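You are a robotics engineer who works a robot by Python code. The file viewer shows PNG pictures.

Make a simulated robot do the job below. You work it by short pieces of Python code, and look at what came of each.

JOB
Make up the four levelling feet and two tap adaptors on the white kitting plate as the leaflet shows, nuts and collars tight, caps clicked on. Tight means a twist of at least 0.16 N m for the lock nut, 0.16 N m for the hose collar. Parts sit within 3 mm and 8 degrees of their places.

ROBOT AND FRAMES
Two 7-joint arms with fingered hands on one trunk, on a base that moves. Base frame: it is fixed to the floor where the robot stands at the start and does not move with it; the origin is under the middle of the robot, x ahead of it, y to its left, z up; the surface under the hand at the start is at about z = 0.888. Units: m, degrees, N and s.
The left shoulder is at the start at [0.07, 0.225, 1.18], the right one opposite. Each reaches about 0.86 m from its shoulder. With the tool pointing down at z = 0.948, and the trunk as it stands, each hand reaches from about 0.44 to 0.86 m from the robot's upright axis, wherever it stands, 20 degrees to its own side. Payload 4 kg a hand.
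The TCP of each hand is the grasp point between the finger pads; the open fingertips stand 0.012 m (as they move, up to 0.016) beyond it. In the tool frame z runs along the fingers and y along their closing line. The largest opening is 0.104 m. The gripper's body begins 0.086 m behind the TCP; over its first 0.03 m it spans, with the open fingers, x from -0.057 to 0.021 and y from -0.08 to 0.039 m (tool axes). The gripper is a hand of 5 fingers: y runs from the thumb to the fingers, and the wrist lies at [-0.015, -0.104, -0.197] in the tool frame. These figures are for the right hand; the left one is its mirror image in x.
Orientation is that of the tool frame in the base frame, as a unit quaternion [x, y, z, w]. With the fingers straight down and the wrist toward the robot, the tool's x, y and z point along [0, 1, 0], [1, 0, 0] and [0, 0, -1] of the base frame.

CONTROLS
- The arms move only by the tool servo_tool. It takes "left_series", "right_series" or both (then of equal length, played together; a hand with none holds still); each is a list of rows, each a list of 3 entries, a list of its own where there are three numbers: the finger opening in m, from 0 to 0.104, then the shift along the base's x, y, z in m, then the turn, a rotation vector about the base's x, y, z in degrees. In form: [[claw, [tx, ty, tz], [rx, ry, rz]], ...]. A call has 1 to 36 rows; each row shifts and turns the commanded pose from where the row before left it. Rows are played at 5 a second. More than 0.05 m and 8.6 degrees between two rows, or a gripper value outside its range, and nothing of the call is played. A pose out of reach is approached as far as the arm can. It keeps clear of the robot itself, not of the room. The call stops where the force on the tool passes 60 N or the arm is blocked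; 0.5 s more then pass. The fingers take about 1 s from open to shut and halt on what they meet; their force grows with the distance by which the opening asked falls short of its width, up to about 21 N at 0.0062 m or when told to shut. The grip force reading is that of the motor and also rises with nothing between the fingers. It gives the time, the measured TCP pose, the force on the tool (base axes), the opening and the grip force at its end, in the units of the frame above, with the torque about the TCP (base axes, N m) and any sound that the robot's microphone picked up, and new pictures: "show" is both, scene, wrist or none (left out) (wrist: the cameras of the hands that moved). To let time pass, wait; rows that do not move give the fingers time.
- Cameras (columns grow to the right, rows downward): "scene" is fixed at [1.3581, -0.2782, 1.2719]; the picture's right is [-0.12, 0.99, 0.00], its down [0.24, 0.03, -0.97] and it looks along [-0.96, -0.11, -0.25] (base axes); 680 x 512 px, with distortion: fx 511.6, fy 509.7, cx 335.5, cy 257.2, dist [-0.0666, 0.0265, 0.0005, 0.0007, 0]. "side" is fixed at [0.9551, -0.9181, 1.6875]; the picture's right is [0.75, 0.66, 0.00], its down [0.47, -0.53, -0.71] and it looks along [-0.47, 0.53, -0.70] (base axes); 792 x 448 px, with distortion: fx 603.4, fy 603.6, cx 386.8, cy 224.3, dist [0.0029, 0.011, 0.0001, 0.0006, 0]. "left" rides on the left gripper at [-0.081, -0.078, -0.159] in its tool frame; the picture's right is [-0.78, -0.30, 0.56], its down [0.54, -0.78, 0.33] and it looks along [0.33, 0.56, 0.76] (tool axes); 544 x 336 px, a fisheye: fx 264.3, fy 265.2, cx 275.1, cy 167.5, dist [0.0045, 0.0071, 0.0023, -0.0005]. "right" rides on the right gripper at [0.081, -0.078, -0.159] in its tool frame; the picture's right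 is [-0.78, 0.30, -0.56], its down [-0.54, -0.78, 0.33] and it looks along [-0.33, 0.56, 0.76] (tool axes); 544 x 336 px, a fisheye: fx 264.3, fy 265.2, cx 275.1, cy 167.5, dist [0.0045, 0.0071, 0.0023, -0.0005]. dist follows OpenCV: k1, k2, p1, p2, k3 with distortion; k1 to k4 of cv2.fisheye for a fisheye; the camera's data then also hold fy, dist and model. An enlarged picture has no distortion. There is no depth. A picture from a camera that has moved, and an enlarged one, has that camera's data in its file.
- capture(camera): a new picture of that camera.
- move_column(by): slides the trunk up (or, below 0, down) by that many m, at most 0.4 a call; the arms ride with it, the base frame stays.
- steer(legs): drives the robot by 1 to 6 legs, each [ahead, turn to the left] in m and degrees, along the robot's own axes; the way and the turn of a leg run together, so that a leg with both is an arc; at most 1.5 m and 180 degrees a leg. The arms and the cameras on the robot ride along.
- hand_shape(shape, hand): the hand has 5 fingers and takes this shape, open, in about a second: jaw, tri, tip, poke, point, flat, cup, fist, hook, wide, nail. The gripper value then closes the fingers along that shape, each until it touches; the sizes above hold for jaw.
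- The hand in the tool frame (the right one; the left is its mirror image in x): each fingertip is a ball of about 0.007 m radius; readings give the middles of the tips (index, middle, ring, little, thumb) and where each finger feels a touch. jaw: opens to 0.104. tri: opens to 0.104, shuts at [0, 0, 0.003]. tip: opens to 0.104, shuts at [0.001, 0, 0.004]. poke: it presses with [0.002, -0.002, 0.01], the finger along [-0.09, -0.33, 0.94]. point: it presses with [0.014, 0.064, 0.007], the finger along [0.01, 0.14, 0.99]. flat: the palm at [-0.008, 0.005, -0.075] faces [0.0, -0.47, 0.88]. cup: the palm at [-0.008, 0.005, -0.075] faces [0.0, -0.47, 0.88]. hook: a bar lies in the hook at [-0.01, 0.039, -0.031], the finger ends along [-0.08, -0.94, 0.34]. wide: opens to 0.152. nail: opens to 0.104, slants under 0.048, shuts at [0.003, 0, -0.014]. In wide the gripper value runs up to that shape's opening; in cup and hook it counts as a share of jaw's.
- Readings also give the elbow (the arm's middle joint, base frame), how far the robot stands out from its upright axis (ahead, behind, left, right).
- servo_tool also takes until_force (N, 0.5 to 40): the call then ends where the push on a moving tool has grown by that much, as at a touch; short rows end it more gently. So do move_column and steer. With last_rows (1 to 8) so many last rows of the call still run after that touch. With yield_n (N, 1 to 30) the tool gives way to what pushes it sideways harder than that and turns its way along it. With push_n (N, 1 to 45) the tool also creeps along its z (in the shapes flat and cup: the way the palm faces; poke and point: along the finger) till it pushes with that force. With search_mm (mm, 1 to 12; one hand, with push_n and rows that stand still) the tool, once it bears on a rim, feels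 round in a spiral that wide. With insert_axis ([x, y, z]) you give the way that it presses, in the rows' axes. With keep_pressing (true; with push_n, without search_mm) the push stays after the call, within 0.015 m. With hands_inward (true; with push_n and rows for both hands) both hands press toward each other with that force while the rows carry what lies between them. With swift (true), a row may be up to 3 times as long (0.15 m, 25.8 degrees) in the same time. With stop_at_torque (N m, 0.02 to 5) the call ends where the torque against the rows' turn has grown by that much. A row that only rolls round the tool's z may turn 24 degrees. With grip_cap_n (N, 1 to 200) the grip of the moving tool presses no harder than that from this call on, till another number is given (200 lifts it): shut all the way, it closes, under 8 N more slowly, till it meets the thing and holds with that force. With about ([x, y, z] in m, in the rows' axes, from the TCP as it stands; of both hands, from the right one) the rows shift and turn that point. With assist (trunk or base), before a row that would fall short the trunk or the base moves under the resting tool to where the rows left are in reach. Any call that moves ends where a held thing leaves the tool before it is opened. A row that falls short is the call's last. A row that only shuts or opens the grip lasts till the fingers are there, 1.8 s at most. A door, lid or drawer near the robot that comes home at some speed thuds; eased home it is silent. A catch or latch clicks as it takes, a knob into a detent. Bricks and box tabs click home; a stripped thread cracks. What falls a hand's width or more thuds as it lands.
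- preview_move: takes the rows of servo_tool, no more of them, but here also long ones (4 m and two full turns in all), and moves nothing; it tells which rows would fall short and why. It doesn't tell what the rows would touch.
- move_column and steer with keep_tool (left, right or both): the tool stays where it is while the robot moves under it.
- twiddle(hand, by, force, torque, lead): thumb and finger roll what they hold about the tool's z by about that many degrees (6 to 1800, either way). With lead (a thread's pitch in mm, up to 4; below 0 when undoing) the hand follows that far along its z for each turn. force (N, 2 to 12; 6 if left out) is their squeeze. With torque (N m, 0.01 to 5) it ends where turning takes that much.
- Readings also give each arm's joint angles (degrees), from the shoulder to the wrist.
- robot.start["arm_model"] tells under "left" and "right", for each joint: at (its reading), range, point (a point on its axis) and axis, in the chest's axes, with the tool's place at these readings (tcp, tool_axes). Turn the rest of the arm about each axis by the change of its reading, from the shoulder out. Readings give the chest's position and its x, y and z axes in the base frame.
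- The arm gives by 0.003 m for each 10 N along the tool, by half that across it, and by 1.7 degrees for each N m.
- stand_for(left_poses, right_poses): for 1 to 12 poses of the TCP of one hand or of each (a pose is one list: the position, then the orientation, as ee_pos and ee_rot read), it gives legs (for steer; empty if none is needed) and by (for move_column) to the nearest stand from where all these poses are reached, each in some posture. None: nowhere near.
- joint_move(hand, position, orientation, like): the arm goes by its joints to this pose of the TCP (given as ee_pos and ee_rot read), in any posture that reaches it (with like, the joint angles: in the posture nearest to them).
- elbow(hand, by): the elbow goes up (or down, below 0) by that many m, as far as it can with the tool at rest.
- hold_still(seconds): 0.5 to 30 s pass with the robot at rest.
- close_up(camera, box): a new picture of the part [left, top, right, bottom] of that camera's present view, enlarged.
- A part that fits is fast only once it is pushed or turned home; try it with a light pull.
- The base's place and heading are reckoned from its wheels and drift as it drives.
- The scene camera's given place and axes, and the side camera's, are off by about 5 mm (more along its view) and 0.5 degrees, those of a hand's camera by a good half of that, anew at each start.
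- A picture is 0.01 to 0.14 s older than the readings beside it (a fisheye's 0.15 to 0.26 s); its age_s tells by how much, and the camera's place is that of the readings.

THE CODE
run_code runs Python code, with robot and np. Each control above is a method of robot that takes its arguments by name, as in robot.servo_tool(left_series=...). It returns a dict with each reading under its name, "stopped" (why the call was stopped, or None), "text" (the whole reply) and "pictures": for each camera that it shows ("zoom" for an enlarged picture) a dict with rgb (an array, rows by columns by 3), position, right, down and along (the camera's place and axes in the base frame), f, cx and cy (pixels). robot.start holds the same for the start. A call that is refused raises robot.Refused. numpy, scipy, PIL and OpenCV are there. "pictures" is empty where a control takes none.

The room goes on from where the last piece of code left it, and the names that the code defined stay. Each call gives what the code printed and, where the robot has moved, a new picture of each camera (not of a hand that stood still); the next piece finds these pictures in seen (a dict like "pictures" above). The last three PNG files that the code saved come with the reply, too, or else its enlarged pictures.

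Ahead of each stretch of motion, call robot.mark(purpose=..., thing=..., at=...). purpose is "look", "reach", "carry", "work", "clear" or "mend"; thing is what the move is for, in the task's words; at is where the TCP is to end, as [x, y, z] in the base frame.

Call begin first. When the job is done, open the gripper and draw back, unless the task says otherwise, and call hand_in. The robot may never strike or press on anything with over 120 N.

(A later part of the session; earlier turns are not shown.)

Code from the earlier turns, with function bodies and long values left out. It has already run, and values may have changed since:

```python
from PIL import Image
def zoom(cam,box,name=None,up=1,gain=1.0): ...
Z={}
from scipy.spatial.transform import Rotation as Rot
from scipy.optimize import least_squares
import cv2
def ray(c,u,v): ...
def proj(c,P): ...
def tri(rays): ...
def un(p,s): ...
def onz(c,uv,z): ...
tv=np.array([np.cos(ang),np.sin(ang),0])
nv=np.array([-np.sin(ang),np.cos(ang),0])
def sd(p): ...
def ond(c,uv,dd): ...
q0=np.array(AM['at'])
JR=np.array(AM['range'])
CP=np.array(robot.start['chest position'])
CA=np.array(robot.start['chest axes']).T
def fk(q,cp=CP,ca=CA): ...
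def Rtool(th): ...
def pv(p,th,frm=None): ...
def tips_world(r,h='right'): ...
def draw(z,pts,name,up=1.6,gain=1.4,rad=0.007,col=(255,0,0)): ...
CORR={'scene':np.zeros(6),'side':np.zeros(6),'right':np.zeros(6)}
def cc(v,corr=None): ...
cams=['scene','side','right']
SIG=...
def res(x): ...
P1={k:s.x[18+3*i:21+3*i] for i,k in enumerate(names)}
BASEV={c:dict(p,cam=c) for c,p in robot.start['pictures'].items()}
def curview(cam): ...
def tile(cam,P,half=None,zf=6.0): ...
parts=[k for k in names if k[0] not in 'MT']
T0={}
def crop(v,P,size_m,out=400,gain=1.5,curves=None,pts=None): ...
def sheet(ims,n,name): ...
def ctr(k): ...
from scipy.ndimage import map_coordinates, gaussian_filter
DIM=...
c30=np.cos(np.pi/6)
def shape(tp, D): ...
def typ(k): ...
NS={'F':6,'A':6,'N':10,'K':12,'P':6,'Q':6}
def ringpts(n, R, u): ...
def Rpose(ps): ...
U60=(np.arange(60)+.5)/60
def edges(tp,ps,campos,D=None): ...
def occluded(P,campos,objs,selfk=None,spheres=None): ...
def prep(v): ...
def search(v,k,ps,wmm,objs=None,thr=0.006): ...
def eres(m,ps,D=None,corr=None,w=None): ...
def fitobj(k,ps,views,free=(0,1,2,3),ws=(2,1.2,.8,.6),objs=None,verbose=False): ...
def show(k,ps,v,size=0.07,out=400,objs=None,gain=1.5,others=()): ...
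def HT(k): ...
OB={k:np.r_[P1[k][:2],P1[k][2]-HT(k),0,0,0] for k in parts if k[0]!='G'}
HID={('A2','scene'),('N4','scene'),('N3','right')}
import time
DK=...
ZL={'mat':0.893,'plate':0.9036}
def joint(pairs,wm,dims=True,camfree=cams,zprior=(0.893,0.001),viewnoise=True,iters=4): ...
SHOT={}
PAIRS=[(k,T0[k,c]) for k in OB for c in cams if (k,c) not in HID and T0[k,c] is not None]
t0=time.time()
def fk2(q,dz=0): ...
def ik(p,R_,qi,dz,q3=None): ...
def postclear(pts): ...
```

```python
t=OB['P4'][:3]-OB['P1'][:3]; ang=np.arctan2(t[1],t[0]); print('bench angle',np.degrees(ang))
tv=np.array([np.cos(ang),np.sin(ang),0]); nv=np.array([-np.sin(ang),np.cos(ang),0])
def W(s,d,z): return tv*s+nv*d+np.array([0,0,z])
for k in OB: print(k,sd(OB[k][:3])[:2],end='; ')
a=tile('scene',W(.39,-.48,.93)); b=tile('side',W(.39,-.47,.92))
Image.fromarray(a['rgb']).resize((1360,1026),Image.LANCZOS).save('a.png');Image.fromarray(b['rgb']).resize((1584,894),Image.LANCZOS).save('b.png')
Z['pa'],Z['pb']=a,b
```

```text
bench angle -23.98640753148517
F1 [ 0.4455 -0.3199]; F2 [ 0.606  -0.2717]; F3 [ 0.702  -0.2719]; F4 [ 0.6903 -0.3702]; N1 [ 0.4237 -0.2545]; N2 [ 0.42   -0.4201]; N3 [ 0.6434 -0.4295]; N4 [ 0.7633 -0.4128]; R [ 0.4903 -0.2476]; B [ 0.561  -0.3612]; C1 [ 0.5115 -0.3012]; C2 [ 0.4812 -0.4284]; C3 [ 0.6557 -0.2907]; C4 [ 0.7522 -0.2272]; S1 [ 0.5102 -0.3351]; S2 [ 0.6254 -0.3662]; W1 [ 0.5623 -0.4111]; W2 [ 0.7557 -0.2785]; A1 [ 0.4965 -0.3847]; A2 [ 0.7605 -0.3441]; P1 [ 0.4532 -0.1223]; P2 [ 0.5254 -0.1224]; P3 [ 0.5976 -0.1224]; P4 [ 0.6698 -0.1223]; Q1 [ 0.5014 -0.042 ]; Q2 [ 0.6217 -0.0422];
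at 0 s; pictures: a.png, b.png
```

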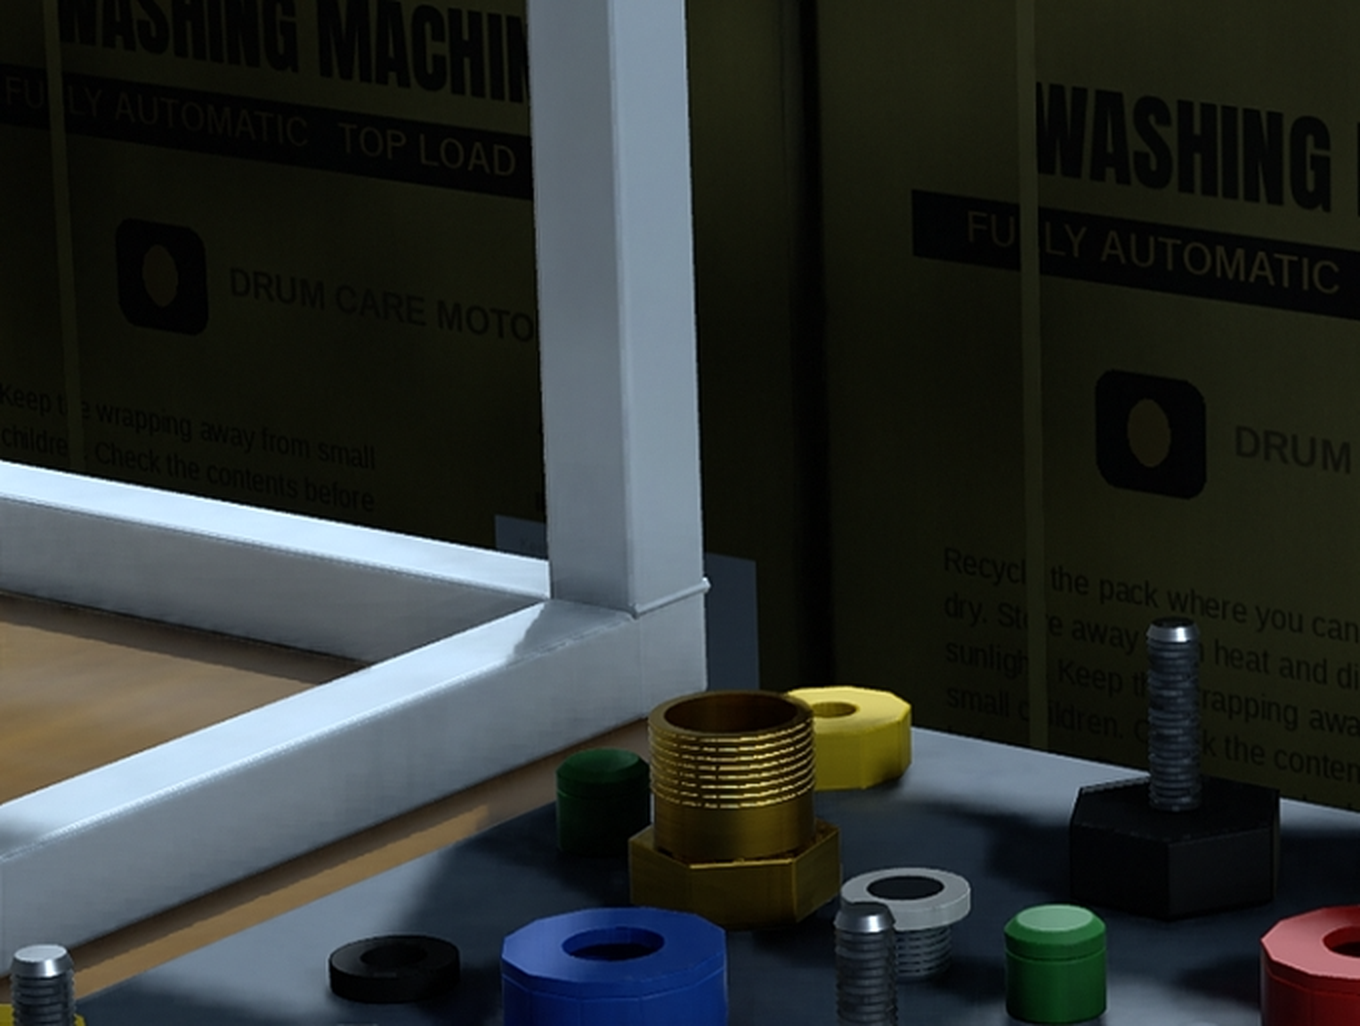

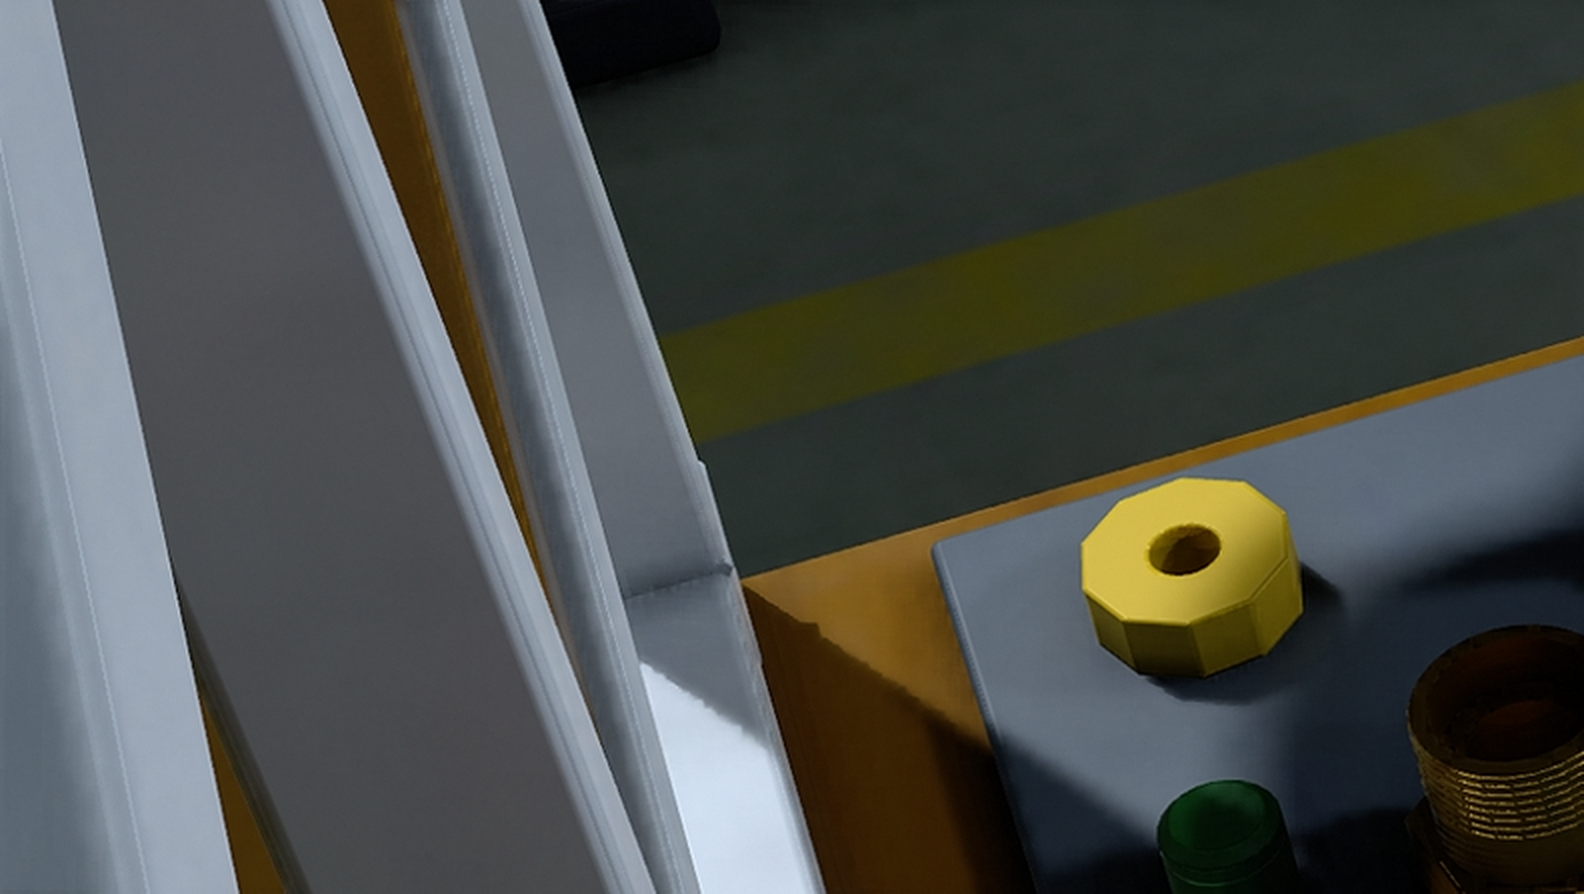

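```python
for a,b in [((635,615),(727,568)),((708,583),(700,463))]:
    p,e=tri([ray(cc(Z['pa']),*un(a,2)),ray(cc(Z['pb']),*un(b,2))]);print(sd(p),np.round(e,4))
print(sd(onz(cc(Z['pa']),un((640,722),2),0.888)),sd(onz(cc(Z['pa']),un((100,940),2),0.888)))
Z['scA']['cam']='scene'
for nm,uv in [('midpost far',(437,565)),('midpost near',(402,558)),('upper rail bottom',(410,262)),('shelf top',(403,192))]: print(nm,sd(ond(cc(Z['scA']),un(uv,1.8),-0.487)))
def quat(th): return Rot.from_matrix(Rtool(th)).as_quat()
poses=[list(map(float,np.r_[OB[k][:3]+[0,0,h],quat(th)])) for k,th,h in [('P1',-84,.07),('P4',-84,.07),('Q1',-84,.06),('Q2',-84,.06),('N1',-90,.01),('N2',-114,.01),('N3',-100,.01),('N4',-84,.01),('C4',-84,.01)]]
print(robot.stand_for(right_poses=poses)['text'])
poses=[list(map(float,np.r_[OB[k][:3]+[0,0,h],quat(th)])) for k,th,h in [('P1',-44,.07),('P4',-44,.07),('Q1',-44,.06),('Q2',-44,.06),('N1',-50,.01),('N2',-70,.01),('N3',-60,.01),('N4',-60,.01),('C4',-44,.01)]]
print(robot.stand_for(right_poses=poses)['text'])
```

```text
[ 0.4017 -0.484   0.9104] [0.0002 0.0002]
[ 0.3782 -0.4835  0.9114] [0. 0.]
[ 0.4041 -0.4819  0.888 ] [ 0.5628 -0.4827  0.888 ]
midpost far [ 0.7937 -0.487   0.99  ]
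midpost near [ 0.8166 -0.487   1.0005]
upper rail bottom [ 0.7899 -0.487   1.1726]
shelf top [ 0.7895 -0.487   1.2125]
legs: [[0.075, 0.0]]
by: -0.3
legs: [[0.0, -90.0], [0.15, 0.0], [0.0, 90.0]]
by: -0.3
at 0 s; pictures: scene, side
```

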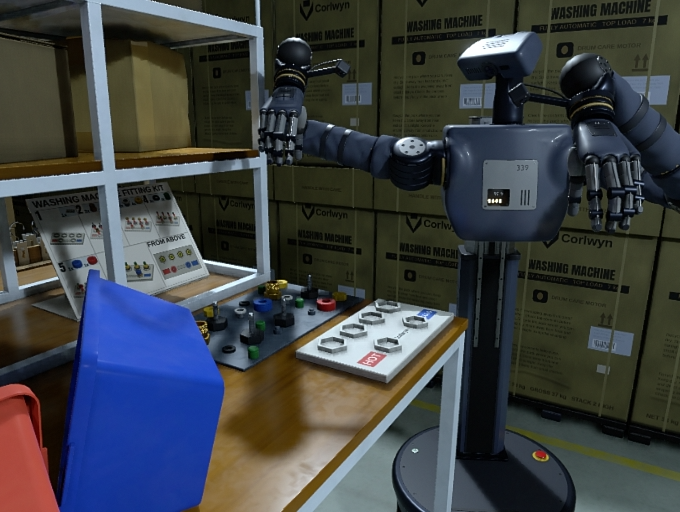

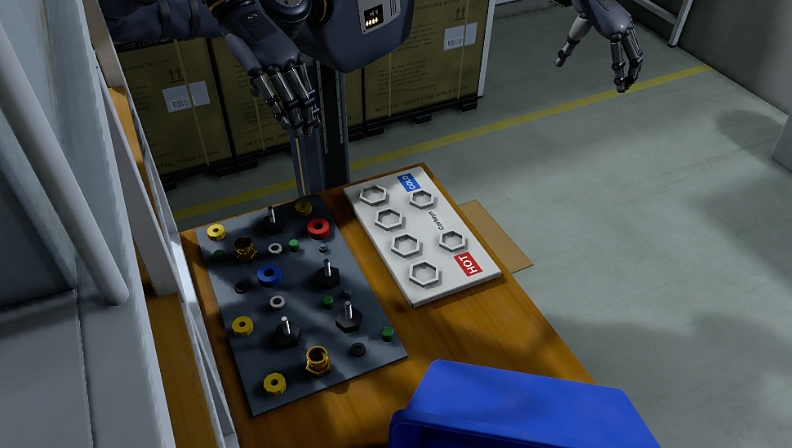

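```python
def swivel(pts):
    S,E,Wr=pts[1],pts[3],pts[5];a=(Wr-S)/np.linalg.norm(Wr-S);dn=np.array([0,0,-1.]);dn-=a*(dn@a);dn/=np.linalg.norm(dn);rt=np.cross(dn,a)
    e=E-S;return np.degrees(np.arctan2(e@rt,e@dn))
print(swivel(fk2(q0)[2]))
def ik2(p,R_,qi,dz,psi):
    def f(q):
        a,b,pts=fk2(q,dz); return np.concatenate([(a-p)*100,Rot.from_matrix(b@R_.T).as_rotvec()*30,[(swivel(pts)-psi)*.03]])
    s=least_squares(f,np.clip(qi,JR[:,0]+1,JR[:,1]-1),bounds=(JR[:,0],JR[:,1]),max_nfev=60); return s.x,np.linalg.norm(s.fun)
def postclear(pts):
    S=[pts[1]+(pts[3]-pts[1])*a for a in np.linspace(0,1,12)]+[pts[3]+(pts[5]-pts[3])*a for a in np.linspace(0,1,12)]
    S=np.array([sd(x) for x in S]); dd=np.hypot(np.maximum(0.378-S[:,0],0),np.maximum(S[:,1]+0.483,0)); return dd.min()
qn=np.array([0,40,0,100,20,-60,40.])
for dz in (0.12,0.18):
  print('dz',dz)
  for k,th,h in [('P1',-44,.1),('P1',-64,.1),('P4',-54,.1),('Q1',-44,.08),('Q1',-64,.08),('Q2',-54,.08),('N1',-60,.01),('N2',-70,.01),('N2',-114,.01),('C2',-70,.01),('W1',-70,.01),('N3',-70,.01),('N4',-60,.01)]:
    out=[];q=qn.copy()
    for psi in (10,35,60,85):
        p=OB[k][:3]+[0,0,h]; q,e=ik2(p,Rtool(th),q,dz,psi); pts=fk2(q,dz)[2]
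        out.append(f"[{'ok' if e<.05 else 'NO'} {' '.join('%4.0f'%x for x in q)} cl {postclear(pts):.2f}]")
    print(k,th,' '.join(out))
```

```text
76.37345399151108
dz 0.12
P1 -44 [NO   40   61  -61  144   28 -115  109 cl 0.08] [NO   42   61  -65  144   29 -115  111 cl 0.09] [NO   45   61  -67  144   30 -115  112 cl 0.09] [NO   64   63  -87  144   35 -110  121 cl 0.09]
P1 -64 [NO   -1   -9   -7  143  -51 -115   35 cl 0.35] [NO   -1   -9   -7  143  -51 -115   36 cl 0.35] [NO   -1   -8   -7  143  -50 -115   36 cl 0.35] [NO   -1   -8   -7  143  -50 -115   36 cl 0.35]
P4 -54 [ok   26   12    0  106  -19 -106   41 cl 0.29] [ok   29   32  -17  106    2 -109   62 cl 0.20] [ok   41   49  -40  106   23 -105   83 cl 0.14] [ok   70   59  -79  106   40  -94  101 cl 0.11]
Q1 -44 [NO    8    5  -18  131  -29 -115   45 cl 0.33] [NO    8    6  -18  131  -28 -115   46 cl 0.32] [NO    8    7  -19  131  -27 -115   47 cl 0.32] [NO    8    8  -19  132  -26 -115   48 cl 0.31]
Q1 -64 [NO    9   -9  -14  125  -50 -115   48 cl 0.35] [NO    9   -9  -14  125  -50 -115   48 cl 0.35] [NO    9   -9  -14  125  -50 -115   48 cl 0.35] [NO    8   -8  -14  125  -50 -115   49 cl 0.35]
Q2 -54 [ok   24    7  -12  108  -25 -110   51 cl 0.32] [NO   31   25  -28  108   -3 -115   72 cl 0.24] [ok   46   40  -53  108   21 -112   95 cl 0.19] [ok   72   47  -87  108   40 -101  114 cl 0.17]
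N1 -60 [ok  -29   -4   21  142  -17  -84   39 cl 0.28] [ok  -36   18   12  142  -12  -90   62 cl 0.26] [ok  -39   41    4  142   -5  -94   86 cl 0.21] [ok  -38   64   -7  142    3  -94  110 cl 0.14]
N2 -70 [ok  -12   -8   64  132    2  -81    9 cl 0.13] [ok  -31    4   51  132    7  -80   33 cl 0.13] [ok  -47   19   43  132   11  -76   57 cl 0.13] [ok  -64   36   39  132   13  -71   81 cl 0.13]
N2 -114 [ok  -11    1   47  127  -27 -103   59 cl 0.17] [ok  -25   17   37  127  -10 -110   81 cl 0.17] [ok  -39   35   30  127    8 -111  106 cl 0.14] [ok  -54   54   29  127   25 -104  129 cl 0.12]
C2 -70 [ok   -9    2   57  124   -2  -83   16 cl 0.12] [ok  -25   15   46  124    6  -83   39 cl 0.12] [ok  -41   31   40  124   13  -79   61 cl 0.11] [ok  -58   48   38  124   18  -72   84 cl 0.10]
W1 -70 [ok   -2   11   46  113   -7  -85   25 cl 0.14] [ok  -16   26   36  113    4  -85   47 cl 0.13] [ok  -29   44   28  113   15  -82   68 cl 0.10] [ok  -44   62   26  113   24  -75   88 cl 0.07]
N3 -70 [ok    8   20   41   96   -8  -81   28 cl 0.12] [ok   -3   35   29   96    6  -82   47 cl 0.12] [ok  -13   52   18   96   18  -78   66 cl 0.07] [ok  -21   69    8   96   30  -70   84 cl 0.04]
N4 -60 [ok   26   30   29   68   -5  -70   24 cl 0.12] [ok   20   42   12   68   10  -69   39 cl 0.12] [ok   20   56   -9   68   25  -65   54 cl 0.08] [ok   32   68  -41   68   39  -57   68 cl 0.05]
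dz 0.18
P1 -44 [ok  -13   12   -9  142  -23 -104   47 cl 0.31] [ok   -7   34  -21  142   -9 -111   71 cl 0.19] [ok   10   53  -43  142    6 -111   97 cl 0.09] [ok   51   63  -88  142   21 -106  122 cl 0.08]
P1 -64 [NO   -7    8  -13  137  -35 -115   60 cl 0.32] [NO   -7    9  -13  138  -35 -115   60 cl 0.32] [NO   -8   10  -14  138  -34 -115   61 cl 0.31] [NO   -8   10  -14  138  -33 -115   62 cl 0.31]
P4 -54 [ok   21   11    1  102  -19  -97   45 cl 0.29] [ok   23   30  -17  102   -1 -101   65 cl 0.20] [ok   35   47  -41  102   18  -98   85 cl 0.14] [ok   61   56  -78  102   34  -89  103 cl 0.12]
Q1 -44 [ok    2   10  -20  126  -26 -105   54 cl 0.30] [ok   13   29  -36  126   -8 -112   77 cl 0.20] [ok   33   43  -61  126   12 -111  102 cl 0.15] [ok   63   48  -96  126   29 -103  124 cl 0.16]
Q1 -64 [NO    6    5  -21  120  -36 -115   67 cl 0.33] [NO    6    5  -22  120  -35 -115   68 cl 0.33] [NO    6    6  -22  120  -34 -115   68 cl 0.33] [NO    6    6  -22  120  -34 -115   69 cl 0.32]
Q2 -54 [ok   19    7  -12  103  -24 -101   56 cl 0.32] [ok   26   25  -30  103   -5 -106   76 cl 0.23] [ok   41   39  -55  103   16 -104   97 cl 0.19] [ok   65   45  -88  103   34  -96  115 cl 0.18]
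N1 -60 [ok  -32   -5   20  132  -20  -72   43 cl 0.28] [ok  -37   16    9  132  -17  -79   66 cl 0.27] [ok  -38   38   -2  132  -11  -85   89 cl 0.22] [ok  -32   60  -19  132   -4  -88  112 cl 0.14]
N2 -70 [ok  -13  -12   62  123    1  -69   10 cl 0.13] [ok  -31    1   47  123    3  -68   34 cl 0.13] [ok  -45   17   37  123    4  -67   58 cl 0.13] [ok  -58   35   29  123    5  -65   83 cl 0.13]
N2 -114 [ok  -13   -3   46  119  -27  -92   65 cl 0.17] [ok  -26   14   33  119  -13 -100   86 cl 0.17] [ok  -37   32   24  119    3 -102  108 cl 0.15] [ok  -46   52   16  119   18  -98  130 cl 0.12]
C2 -70 [ok  -10   -2   56  116   -3  -72   17 cl 0.12] [ok  -26   12   43  116    2  -72   40 cl 0.12] [ok  -39   28   33  116    7  -70   63 cl 0.12] [ok  -52   46   26  116   11  -67   86 cl 0.10]
W1 -70 [ok   -4    8   45  105   -9  -74   27 cl 0.14] [ok  -16   23   33  105    0  -75   48 cl 0.14] [ok  -26   40   22  105    9  -74   70 cl 0.10] [ok  -35   59   13  105   17  -69   91 cl 0.07]
N3 -70 [ok    7   18   41   88   -9  -71   30 cl 0.12] [ok   -3   32   27   88    2  -72   49 cl 0.12] [ok  -11   48   13   88   14  -70   67 cl 0.08] [ok  -13   65   -4   88   24  -64   86 cl 0.05]
N4 -60 [ok   25   28   29   59   -6  -60   26 cl 0.12] [ok   21   40   10   59    8  -60   40 cl 0.12] [ok   21   51  -12   59   22  -56   55 cl 0.10] [ok   31   62  -43   59   35  -50   68 cl 0.07]
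at 0 s; pictures: none, as the robot has not moved
```

```python
ST={'r':robot.start}
def upd(r,pr=True):
    if 'right_ee_pos' in r: ST['r']=r
    if pr: brief(r)
    return r
def curR(): return Rot.from_quat(ST['r']['right_ee_rot']).as_matrix()
def curP(): return np.array(ST['r']['right_ee_pos'],float)
def thof(R_): return np.degrees(np.arctan2(R_[1,1],R_[0,1]))
def brief(r):
    R_=Rot.from_quat(r['right_ee_rot']).as_matrix()
    print('t',r['clock'],'stop:',r['stopped'],'| p',r['right_ee_pos'],'th %.1f'%thof(R_),'tilt',np.degrees(R_[:2,2]).round(2),'F',r['right_ft_force'],'M',r['right_moment'],'w',r['right_grip_width'],'gf',r['right_finger_force'])
    print('   q',r['right_joint angles'],'elbow sd',sd(np.array(r['right_elbow'])),'chest',r['chest position'])
    known=('clock','left_','right_ee','right_ft','right_moment','right_grip','right_finger_f','right_shape','right_fingertips','right_joint','right_elbow','trunk','robot x','stands','chest')
    for l in r['text'].split('\n'):
        if not l.startswith(known): print('   >',l)
robot.mark(purpose='reach',thing='levelling foot',at=list(map(float,OB['F2'][:3]+[0,0,0.017])))
r=upd(robot.move_column(by=0.2,keep_tool='right'))
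r=upd(robot.hand_shape(shape='tri',hand='right'))
print(r['text'])
```

```text
t 3.6 stop: None | p [0.3745, -0.4849, 1.207] th -0.3 tilt [-0.49 -0.16] F [-0.6, 0.2, -0.1] M [0.05, -0.02, -0.04] w 0.1036 gf 0.0
   q [58.4, 119.3, -63.0, 130.4, 86.9, -44.1, 20.3] elbow sd [ 0.1679 -0.4951  1.466 ] chest [0.0191, -0.0296, 1.3868]
t 4.5 stop: None | p [0.3749, -0.4851, 1.2075] th -0.3 tilt [-0.49 -0.16] F [0.5, -0.2, -0.1] M [0.01, -0.01, -0.01] w 0.1019 gf 0.0
   q [58.4, 119.3, -62.8, 130.3, 87.0, -44.2, 20.3] elbow sd [ 0.1655 -0.4985  1.4682] chest [0.0195, -0.0297, 1.3867]
clock: 4.5
left_ee_pos: [0.6108, -0.0137, 1.3465]
left_ee_rot: [0.706, 0.708, 0.008, -0.002]
left_ft_force: [0.1, -0.6, -0.5]
left_moment: [-0.01, 0.0, 0.02]
left_grip_width: 0.1037
left_finger_force: 0.1
left_shape: jaw
left_fingertips: [[-0.005, 0.0568, 0.0028], [0.0114, 0.0585, 0.0048], [0.0275, 0.0605, 0.0008], [0.0429, 0.057, -0.0189], [-0.0001, -0.0592, 0.0018]]
left_joint angles: [83.8, 9.7, -51.5, 89.3, 42.4, -110.0, 55.4]
left_elbow: [0.3963, 0.2648, 1.3597]
right_ee_pos: [0.3749, -0.4851, 1.2075]
right_ee_rot: [0.709, 0.705, -0.004, -0.002]
right_ft_force: [0.5, -0.2, -0.1]
right_moment: [0.01, -0.01, -0.01]
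right_grip_width: 0.1019
right_finger_force: 0.0
right_shape: tri
right_fingertips: [[0.0089, 0.0575, 0.0026], [-0.0091, 0.0591, 0.0041], [-0.0245, -0.0073, -0.0518], [-0.0369, -0.0087, -0.0568], [-0.0001, -0.0594, 0.0022]]
right_joint angles: [58.4, 119.3, -62.8, 130.3, 87.0, -44.2, 20.3]
right_elbow: [-0.0514, -0.5227, 1.4682]
trunk travel left (down, up): [-0.875, 0.065]
robot x, y, heading: [-0.0006, 0.0016, -0.1]
stands out: [0.686, 0.269, 0.309, 0.62]
chest position: [0.0195, -0.0297, 1.3867]
chest axes: [[0.9999, 0.0003, -0.0141], [0.0, 0.9998, 0.0218], [0.0141, -0.0218, 0.9997]]
at 4 s; pictures: scene, left, side
```

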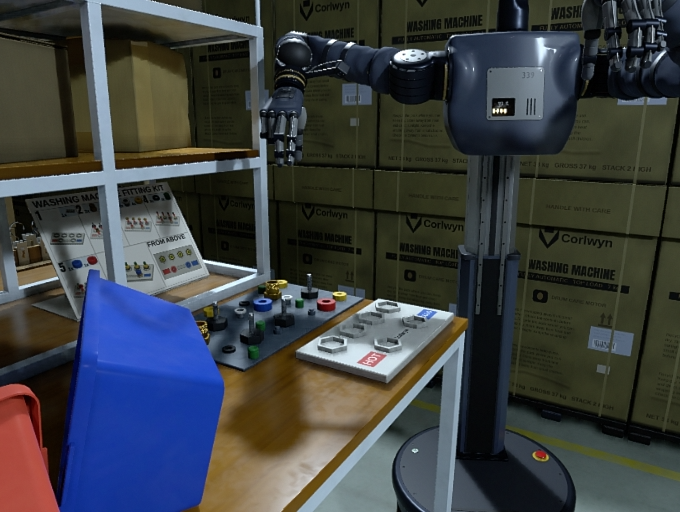

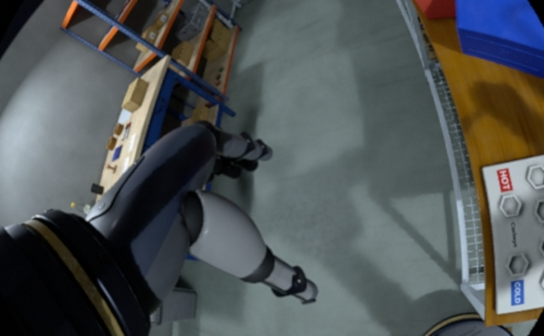

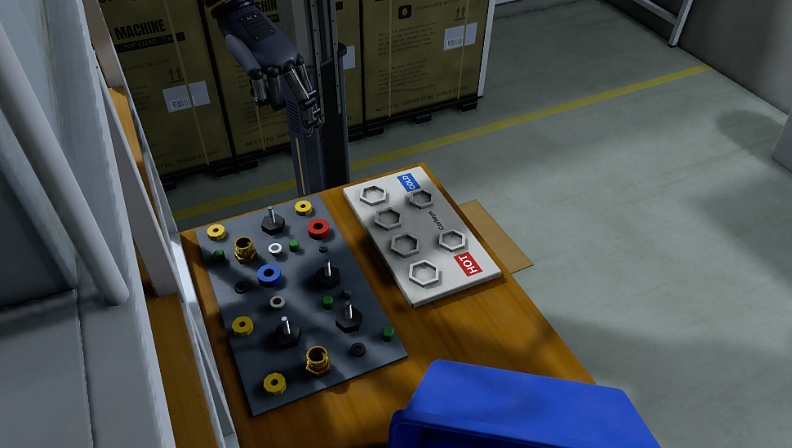

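```python
qn_=np.array(ST['r']['right_joint angles']); DZ=0.2015
print(fk2(qn_,DZ)[0],curP(),fk2(qn_,DZ)[2][3],ST['r']['right_elbow'], swivel(fk2(qn_,DZ)[2]))
p=OB['A1'][:3]+[0,0,0.12]
for psi in (20,30,40):
    q,e=ik2(p,Rtool(-62),qn,DZ,psi); print(psi,q.round(0),e)
    for a in np.linspace(0,1,7):
        pp,RR,pts=fk2(qn_+(q-qn_)*a,DZ); print('  ',sd(pp).round(3),'cam',sd(pp+RR@[.081,-.078,-.159]).round(3),'el',sd(pts[3]).round(3),'wr',sd(pts[5]).round(3),'cl %.3f'%postclear(pts))
```

```text
[ 0.3723 -0.4819  1.203 ] [ 0.3749 -0.4851  1.2075] [-0.0316 -0.5497  1.4559] [-0.0514, -0.5227, 1.4682] 103.50781417907429
20 [-15.   9.  47. 129.   3. -89.  24.] 6.866478396595252e-11
   [ 0.536 -0.289  1.203] cam [ 0.433 -0.245  1.362] el [ 0.195 -0.515  1.456] wr [ 0.447 -0.343  1.401] cl 0.077
   [ 0.579 -0.198  1.207] cam [ 0.445 -0.172  1.346] el [ 0.292 -0.504  1.414] wr [ 0.481 -0.258  1.398] cl 0.057
   [ 0.607 -0.117  1.221] cam [ 0.451 -0.116  1.337] el [ 0.353 -0.474  1.336] wr [ 0.488 -0.2    1.391] cl 0.027
   [ 0.632 -0.088  1.236] cam [ 0.465 -0.09   1.336] el [ 0.365 -0.434  1.241] wr [ 0.49  -0.184  1.379] cl 0.051
   [ 0.655 -0.137  1.216] cam [ 0.494 -0.107  1.321] el [ 0.326 -0.387  1.15 ] wr [ 0.489 -0.21   1.347] cl 0.109
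   [ 0.631 -0.252  1.133] cam [ 0.516 -0.172  1.268] el [ 0.244 -0.336  1.084] wr [ 0.469 -0.266  1.287] cl 0.180
   [ 0.496 -0.385  1.013] cam [ 0.485 -0.273  1.172] el [ 0.138 -0.28   1.06 ] wr [ 0.405 -0.332  1.21 ] cl 0.151
30 [-21.  15.  43. 129.   7. -88.  33.] 3.81283297661065e-14
   [ 0.536 -0.289  1.203] cam [ 0.433 -0.245  1.362] el [ 0.195 -0.515  1.456] wr [ 0.447 -0.343  1.401] cl 0.077
   [ 0.574 -0.205  1.198] cam [ 0.446 -0.174  1.342] el [ 0.289 -0.504  1.418] wr [ 0.48  -0.261  1.393] cl 0.058
   [ 0.597 -0.128  1.199] cam [ 0.451 -0.119  1.328] el [ 0.347 -0.479  1.344] wr [ 0.489 -0.204  1.379] cl 0.031
   [ 0.618 -0.096  1.203] cam [ 0.463 -0.092  1.32 ] el [ 0.357 -0.445  1.252] wr [ 0.489 -0.186  1.361] cl 0.043
   [ 0.637 -0.135  1.18 ] cam [ 0.489 -0.105  1.303] el [ 0.316 -0.408  1.163] wr [ 0.487 -0.208  1.329] cl 0.097
   [ 0.616 -0.243  1.109] cam [ 0.511 -0.167  1.255] el [ 0.233 -0.369  1.1  ] wr [ 0.466 -0.262  1.275] cl 0.165
   [ 0.496 -0.385  1.013] cam [ 0.485 -0.273  1.172] el [ 0.124 -0.324  1.078] wr [ 0.405 -0.332  1.21 ] cl 0.151
40 [-27.  22.  41. 129.  10. -87.  42.] 3.00047313017674e-14
   [ 0.536 -0.289  1.203] cam [ 0.433 -0.245  1.362] el [ 0.195 -0.515  1.456] wr [ 0.447 -0.343  1.401] cl 0.077
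   [ 0.568 -0.211  1.191] cam [ 0.446 -0.177  1.339] el [ 0.285 -0.505  1.423] wr [ 0.48  -0.265  1.389] cl 0.059
   [ 0.588 -0.14   1.182] cam [ 0.451 -0.123  1.32 ] el [ 0.341 -0.483  1.354] wr [ 0.488 -0.21   1.37 ] cl 0.034
   [ 0.604 -0.106  1.174] cam [ 0.462 -0.095  1.307] el [ 0.35  -0.456  1.265] wr [ 0.488 -0.19   1.346] cl 0.039
   [ 0.619 -0.138  1.149] cam [ 0.485 -0.105  1.287] el [ 0.309 -0.428  1.18 ] wr [ 0.484 -0.208  1.313] cl 0.088
   [ 0.6   -0.239  1.089] cam [ 0.506 -0.165  1.242] el [ 0.225 -0.399  1.121] wr [ 0.463 -0.26   1.264] cl 0.150
   [ 0.496 -0.385  1.013] cam [ 0.485 -0.273  1.172] el [ 0.116 -0.365  1.101] wr [ 0.405 -0.332  1.21 ] cl 0.147
at 4 s; pictures: none, as the robot has not moved
```

```python
from scipy.spatial.transform import Slerp
def asR(x): return Rtool(x) if np.isscalar(x) else x
def plan(wps,R1=None,claw=None,claw0=None,v=0.16,w=32.,blend=0.03,nmin=2,rot=(0,1),cl=(0,1),p0=None,R0=None):
    """smooth rows through waypoints (corners rounded)"""
    p0=curP() if p0 is None else p0;R0=curR() if R0 is None else R0;R1=R0 if R1 is None else asR(R1)
    pts=[p0]+[np.array(x,float) for x in wps];path=[pts[0]]
    for i in range(1,len(pts)-1):
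        a,b,c=pts[i-1:i+2];la,lc=np.linalg.norm(b-a),np.linalg.norm(c-b)
        if la<1e-5 or lc<1e-5: continue
        A=b+(a-b)*min(blend/la,.5);C=b+(c-b)*min(blend/lc,.5)
        path+=[(1-u)**2*A+2*u*(1-u)*b+u*u*C for u in np.linspace(0,1,9)]
    path.append(pts[-1]);path=np.array(path);L=np.r_[0,np.cumsum(np.linalg.norm(np.diff(path,axis=0),axis=1)+1e-9)]
    rv=Rot.from_matrix(R1@R0.T).as_rotvec();an=np.degrees(np.linalg.norm(rv))
    n=max(nmin,int(np.ceil(max(L[-1]/v,an/w/(rot[1]-rot[0]))*1.5*5)))
    c0=ST.get('claw',0.104) if claw0 is None else claw0;c1=c0 if claw is None else claw
    while True:
        u=np.linspace(0,1,n+1);s=3*u**2-2*u**3
        P=np.stack([np.interp(s*L[-1],L,path[:,i]) for i in range(3)],1);sr=np.clip((s-rot[0])/(rot[1]-rot[0]),0,1);sc=np.clip((s-cl[0])/(cl[1]-cl[0]),0,1)
        if (np.diff(sr).max()*an<8.4 and np.linalg.norm(np.diff(P,axis=0),axis=1).max()<.049) or n>=36: break
        n+=1
    return [[float(c0+(c1-c0)*sc[i+1]),list(map(float,P[i+1]-P[i])),list(map(float,np.degrees(rv)*(sr[i+1]-sr[i])))] for i in range(n)]
def run(rows,pr=True,check=True,**kw):
    if check:
        pvw=robot.preview_move(right_series=rows)
        if 'every row is in reach' not in pvw['text']: raise Exception(pvw['text'])
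    r=robot.servo_tool(right_series=rows,**kw);ST['claw']=rows[-1][0];LOG.append(r);return upd(r,pr)
LOG=[]
def mark(pu,th,at): robot.mark(purpose=pu,thing=th,at=[float(x) for x in at])
p1=OB['A1'][:3]+[0,0,0.095];q=qn_.copy()
ok=True
for a in np.linspace(0,1,6):
    q,e=ik2(curP()*(1-a)+p1*a,Rtool(-62*a),q,DZ,95);pts=fk2(q,DZ)[2];print(q.round(0),round(e,3),'cl %.3f'%postclear(pts)); ok&=postclear(pts)>0.072
if ok:
    mark('reach','tap adaptor',OB['A1'][:3]+[0,0,.035])
    r=run(plan([p1],-62,claw=0.048))
    print(r['right_fingertips'])
```

```text
[ 73. 116. -71. 129.  86. -52.  18.] 0.0 cl 0.072
[ 82. 118. -87. 133.  68. -52.  36.] 0.0 cl 0.082
[  91.  119. -102.  135.   51.  -55.   52.] 0.0 cl 0.090
[  99.  120. -117.  134.   37.  -60.   67.] 0.0 cl 0.096
[ 107.  120. -132.  131.   26.  -65.   80.] 0.0 cl 0.101
[ 116.  120. -145.  126.   19.  -70.   93.] 0.0 cl 0.102
at 4 s; pictures: none, as the robot has not moved
```

```python
q=qn_.copy()
for psi in (95,80,65,50,40,30):
    q,e=ik2(curP(),curR(),q,DZ,psi);pts=fk2(q,DZ)[2];print(psi,q.round(0),round(e,3),'cl %.3f'%postclear(pts),sd(pts[3]))
```

```text
95 [ 72. 116. -70. 129.  86. -52.  19.] 0.0 cl 0.071 [ 0.1963 -0.5222  1.4173]
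80 [103. 114. -91. 129.  81. -66.  17.] 0.0 cl 0.069 [ 0.2039 -0.5227  1.3446]
65 [ 134.  117. -112.  129.   76.  -80.   14.] 0.0 cl 0.072 [ 0.2203 -0.5068  1.2752]
50 [ 157.  123. -125.  129.   71.  -93.   10.] 0.0 cl 0.078 [ 0.2445 -0.4753  1.2138]
40 [ 169.  128. -130.  129.   67. -102.    7.] 0.0 cl 0.086 [ 0.2642 -0.4468  1.1794]
30 [ 170.  129. -130.  129.   66. -103.    6.] 0.271 cl 0.087 [ 0.266  -0.4436  1.1762]
at 4 s; pictures: none, as the robot has not moved
```

```python
vs=dict(seen['scene'],cam='scene');a=cv2.resize(vs['rgb'],None,fx=2,fy=2,interpolation=cv2.INTER_CUBIC)
a=np.clip(255*(a/255.)**.7,0,255).astype(np.uint8)
for pts,col in [(fk2(qn_,DZ)[2],(255,0,0)),(fk(qn_,np.array(ST['r']['chest position']))[2],(0,255,0))]:
    for P in pts: u=proj(cc(vs),P)*2;cv2.circle(a,(int(u[0]),int(u[1])),4,col,-1)
for z in np.arange(0.1,1.4,.1):
    u=proj(cc(vs),np.array([0,0,z]))*2;cv2.circle(a,(int(u[0]),int(u[1])),3,(0,255,255),-1)
Image.fromarray(a).save('a.png')
def pathinfo(qa,qb):
    L=[fk2(qa+(qb-qa)*a,DZ) for a in np.linspace(0,1,15)];A,B=L[0][0],L[-1][0];d=(B-A)/np.linalg.norm(B-A)
    return min(postclear(x[2]) for x in L),max(np.linalg.norm(np.cross(x[0]-A,d)) for x in L),min(sd(x[0])[1] for x in L)
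for s_,d_,z_,th in [(.4965,-.385,1.01,-62),(.445,-.32,1.03,-26),(.44,-.35,1.08,-40),(.42,-.33,1.1,-60)]:
    for psi in (30,50,65,75):
        q,e=ik2(W(s_,d_,z_),Rtool(th),qn,DZ,psi);print(s_,d_,th,psi,q.round(0),round(e,2),np.round(pathinfo(qn_,q),3))
```

```text
0.4965 -0.385 -62 30 [-21.  15.  43. 129.   7. -87.  33.] 0.0 [ 0.028  0.186 -0.385]
0.4965 -0.385 -62 50 [-34.  29.  38. 129.  13. -84.  51.] 0.0 [ 0.032  0.187 -0.385]
0.4965 -0.385 -62 65 [-43.  39.  36. 129.  17. -81.  65.] 0.0 [ 0.036  0.181 -0.385]
0.4965 -0.385 -62 75 [-50.  46.  36. 129.  19. -78.  74.] 0.0 [ 0.036  0.175 -0.385]
0.445 -0.32 -26 30 [-27.   6.  51. 140.  31. -84.  -4.] 0.0 [ 0.026  0.237 -0.32 ]
0.445 -0.32 -26 50 [-41.  18.  46. 140.  34. -74.  13.] 0.0 [ 0.033  0.236 -0.32 ]
0.445 -0.32 -26 65 [-51.  28.  44. 140.  33. -66.  25.] 0.0 [ 0.037  0.23  -0.32 ]
0.445 -0.32 -26 75 [-59.  34.  43. 140.  32. -61.  35.] 0.0 [ 0.038  0.223 -0.32 ]
0.44 -0.35 -40 30 [-25.  12.  57. 144.  29. -96.  10.] 0.47 [ 0.027  0.189 -0.353]
0.44 -0.35 -40 50 [-41.  23.  54. 144.  34. -85.  27.] 0.47 [ 0.034  0.205 -0.353]
0.44 -0.35 -40 65 [-53.  31.  54. 144.  36. -77.  39.] 0.47 [ 0.038  0.211 -0.353]
0.44 -0.35 -40 75 [-62.  36.  55. 144.  36. -71.  47.] 0.47 [ 0.039  0.215 -0.353]
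0.42 -0.33 -60 30 [ -20.   19.   47.  144.   15. -109.   33.] 4.5 [ 0.028  0.161 -0.349]
0.42 -0.33 -60 50 [ -35.   32.   46.  144.   25. -102.   53.] 4.5 [ 0.034  0.169 -0.349]
0.42 -0.33 -60 65 [-48.  42.  48. 144.  30. -96.  66.] 4.5 [ 0.039  0.174 -0.349]
0.42 -0.33 -60 75 [-58.  48.  51. 144.  33. -90.  74.] 4.5 [ 0.039  0.176 -0.349]
at 4 s; pictures: a.png
```

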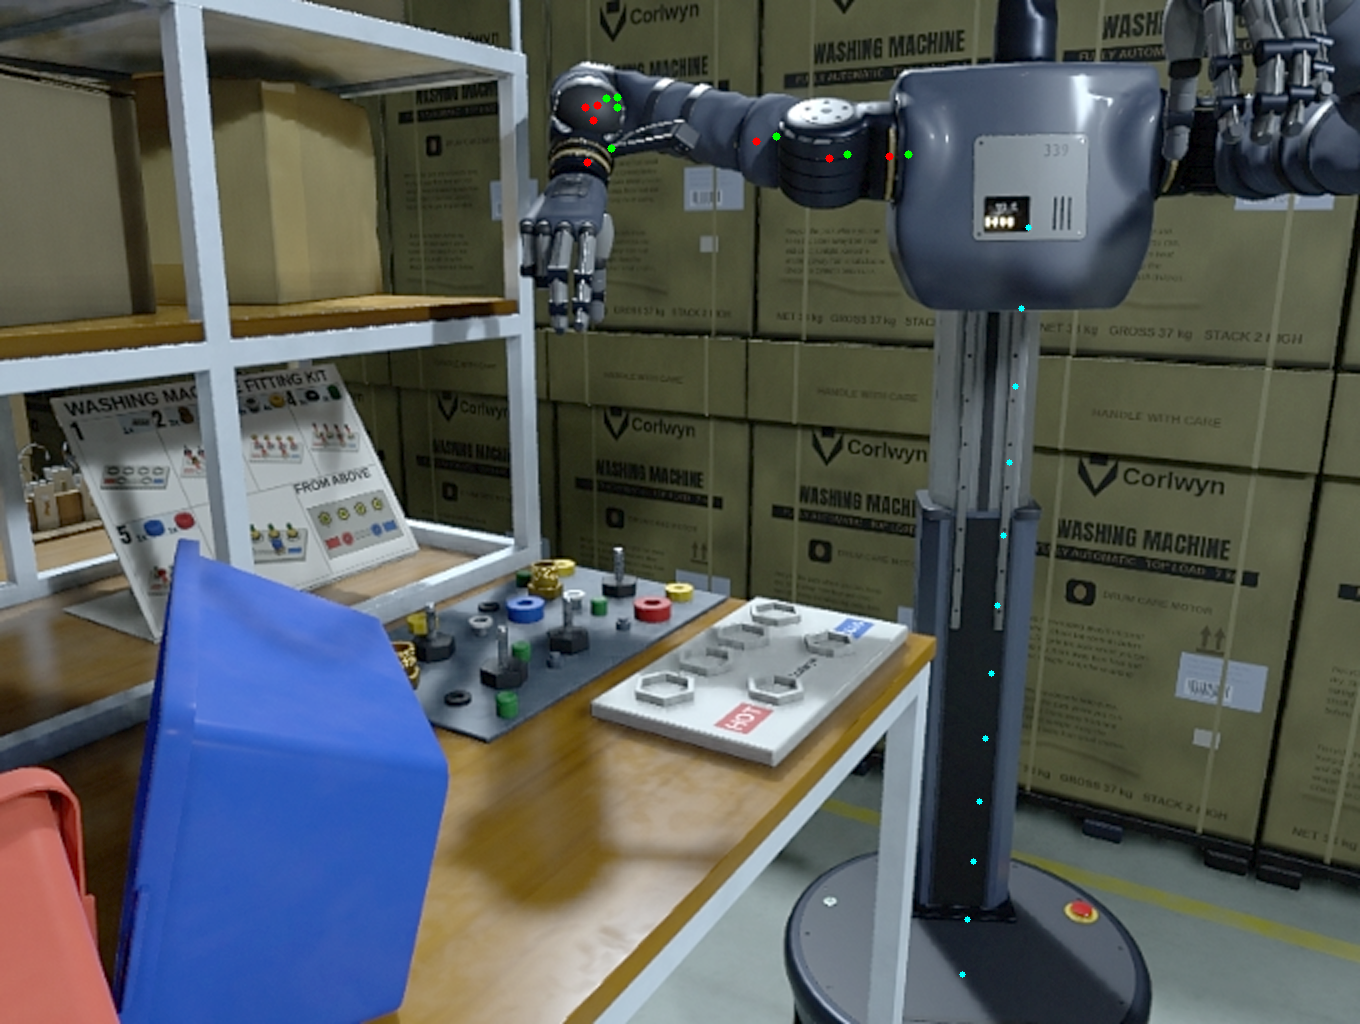

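```python
STAND=np.array([0.,0.,0.])
def fk3(q,dz,stand=None):
    st=STAND if stand is None else stand
    p,R_,pts=fk2(q,dz);Rz=Rot.from_euler('z',st[2],degrees=True).as_matrix();o=np.array([st[0],st[1],0])
    return Rz@p+o,Rz@R_,pts@Rz.T+o
def ik3(p,R_,qi,dz,psi,stand=None):
    st=STAND if stand is None else stand
    Rz=Rot.from_euler('z',st[2],degrees=True).as_matrix();o=np.array([st[0],st[1],0])
    return ik2(Rz.T@(p-o),Rz.T@R_,qi,dz,psi)
TG=[('P1',-114,.085),('P1',-84,.05),('P4',-84,.085),('P4',-114,.085),('Q1',-114,.07),('Q2',-114,.07),('Q1',-140,.045),('Q2',-84,.07),('Q2',-140,.045),('N2',-120,.008),('N3',-114,.008),('N4',-100,.008),('C2',-114,.01)]
for s_,d_,hd,dz in [(.79,.40,-94,.2),(.81,.37,-104,.17)]:
    st=np.r_[W(s_,d_,0)[:2],hd];print('stand',st,'shoulder',sd(fk3(qn,dz,st)[2][1]))
    for k,th,h in TG:
        out=[];q=qn.copy()
        for psi in (20,45,70):
            q,e=ik3(OB[k][:3]+[0,0,h],Rtool(th),q,dz,psi,st);out.append(f"[{'ok' if e<.05 else 'NO'} {' '.join('%4.0f'%x for x in q)}]")
        print(k,th,' '.join(out))
vl=robot.capture(camera='left')['pictures']['left'];vr=robot.capture(camera='right')['pictures']['right'];ims=[]
for v in(vl,vr):
    a=cv2.resize(v['rgb'],None,fx=2,fy=2,interpolation=cv2.INTER_CUBIC)
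    for P,col in [(BASEV['scene']['position'],(255,0,0))]+[(W(.79+.3*np.cos(x),.4+.3*np.sin(x),0),(0,255,0)) for x in np.arange(0,6.3,.3)]+[(W(x,1.0,0),(255,255,0)) for x in np.arange(-.3,1.5,.1)]:
        u=proj(v,P)*2;cv2.circle(a,(int(u[0]),int(u[1])),5,col,1)
    ims.append(a)
Image.fromarray(np.vstack(ims)).save('a.png')
```

```text
stand [  0.8844   0.0443 -94.    ] shoulder [0.5834 0.2325 1.3749]
P1 -114 [ok  -12   12   41  122   25  -81   -9] [ok  -26   29   32  122   31  -71   12] [ok  -39   48   28  122   33  -59   33]
P1 -84 [ok   -9   15   45  110   44  -85  -44] [ok  -23   30   35  110   55  -69  -30] [ok  -36   47   28  110   62  -51  -17]
P4 -84 [ok   -6   17    6  125   22  -81   -4] [ok   -6   39   -7  125   27  -72   17] [ok    4   59  -27  125   28  -61   39]
P4 -114 [ok   -5   18   -6  127   -3  -87   32] [ok    1   39  -21  127    6  -86   55] [ok   19   57  -48  127   14  -83   78]
Q1 -114 [ok  -25   -1   38  135   21  -76   -9] [ok  -37   18   29  135   21  -68   15] [ok  -48   39   23  135   18  -59   40]
Q2 -114 [ok  -26   14    3  138   -3  -78   27] [ok  -25   37   -8  138   -1  -79   51] [ok  -15   58  -26  138    2  -79   76]
Q1 -140 [ok  -28    3   24  133   -5  -74   30] [ok  -35   24   14  133   -3  -76   54] [ok  -40   46    5  133   -0  -77   78]
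Q2 -84 [ok  -24    8   18  135   25  -77  -16] [ok  -29   30    9  135   26  -67    6] [ok  -31   53   -1  135   23  -57   30]
Q2 -140 [ok  -20   20  -11  132  -21  -91   62] [ok  -12   41  -27  132  -10  -97   85] [ok   10   58  -56  132    2  -99  108]
N2 -120 [ok   47   33    4   22   25  -38  -11] [ok   48   38  -21   22   44  -36   -4] [ok   52   42  -48   22   65  -32    1]
N3 -114 [ok   47   18  -10   34    9  -44   15] [ok   50   24  -35   34   25  -42   26] [ok   56   29  -61   34   42  -38   35]
N4 -100 [ok   51   10  -17   29   13  -41    8] [ok   54   15  -42   29   30  -39   18] [ok   59   19  -68   29   48  -35   26]
C2 -114 [ok   47   30    1   27   25  -41  -10] [ok   48   35  -24   27   43  -37   -3] [ok   52   40  -51   27   62  -33    4]
stand [   0.8905    0.0088 -104.    ] shoulder [0.5775 0.2409 1.3449]
P1 -114 [ok   -7   17   30  125   25  -87   -5] [ok  -17   37   21  125   33  -76   15] [ok  -27   57   16  125   36  -63   35]
P1 -84 [ok   -5   18   34  112   45  -88  -39] [ok  -16   36   24  112   55  -72  -26] [ok  -26   55   16  112   63  -54  -13]
P4 -84 [ok    1   19   -6  127   22  -87   -2] [ok    7   40  -21  127   29  -77   19] [ok   26   58  -48  127   33  -65   40]
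P4 -114 [ok    3   19  -17  129   -1  -93   32] [ok   14   38  -34  129    9  -92   55] [ok   37   53  -64  129   18  -86   77]
Q1 -114 [ok  -22    7   28  139   20  -83   -4] [ok  -31   28   20  139   23  -74   18] [ok  -40   50   15  139   22  -65   42]
Q2 -114 [ok  -18   19   -7  141   -2  -86   27] [ok  -12   41  -21  141    3  -86   52] [ok    8   61  -47  141    7  -84   76]
Q1 -140 [ok  -24   10   14  137   -5  -82   31] [ok  -28   32    4  137   -0  -83   55] [ok  -27   55   -7  137    4  -82   79]
Q2 -84 [ok  -18   15    8  138   26  -84  -12] [ok  -19   37   -3  138   28  -73   10] [ok  -13   60  -18  138   27  -61   33]
Q2 -140 [ok  -12   22  -22  135  -19  -98   60] [ok    1   42  -40  135   -7 -103   83] [ok   29   55  -73  135    7 -103  108]
N2 -120 [ok   50   26   -4   30   23  -45   -7] [ok   52   32  -29   30   41  -41    1] [ok   57   37  -56   30   60  -36    8]
N3 -114 [ok   50   11  -17   37    9  -49   16] [ok   54   17  -42   37   26  -46   26] [ok   61   22  -68   37   42  -42   36]
N4 -100 [ok   53    2  -23   32   13  -46    9] [ok   57    8  -48   32   30  -43   18] [ok   63   11  -73   32   48  -39   27]
C2 -114 [ok   50   23   -7   33   23  -46   -7] [ok   53   29  -32   33   41  -42    1] [ok   58   34  -59   33   59  -37    9]
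at 4 s; pictures: a.png
```

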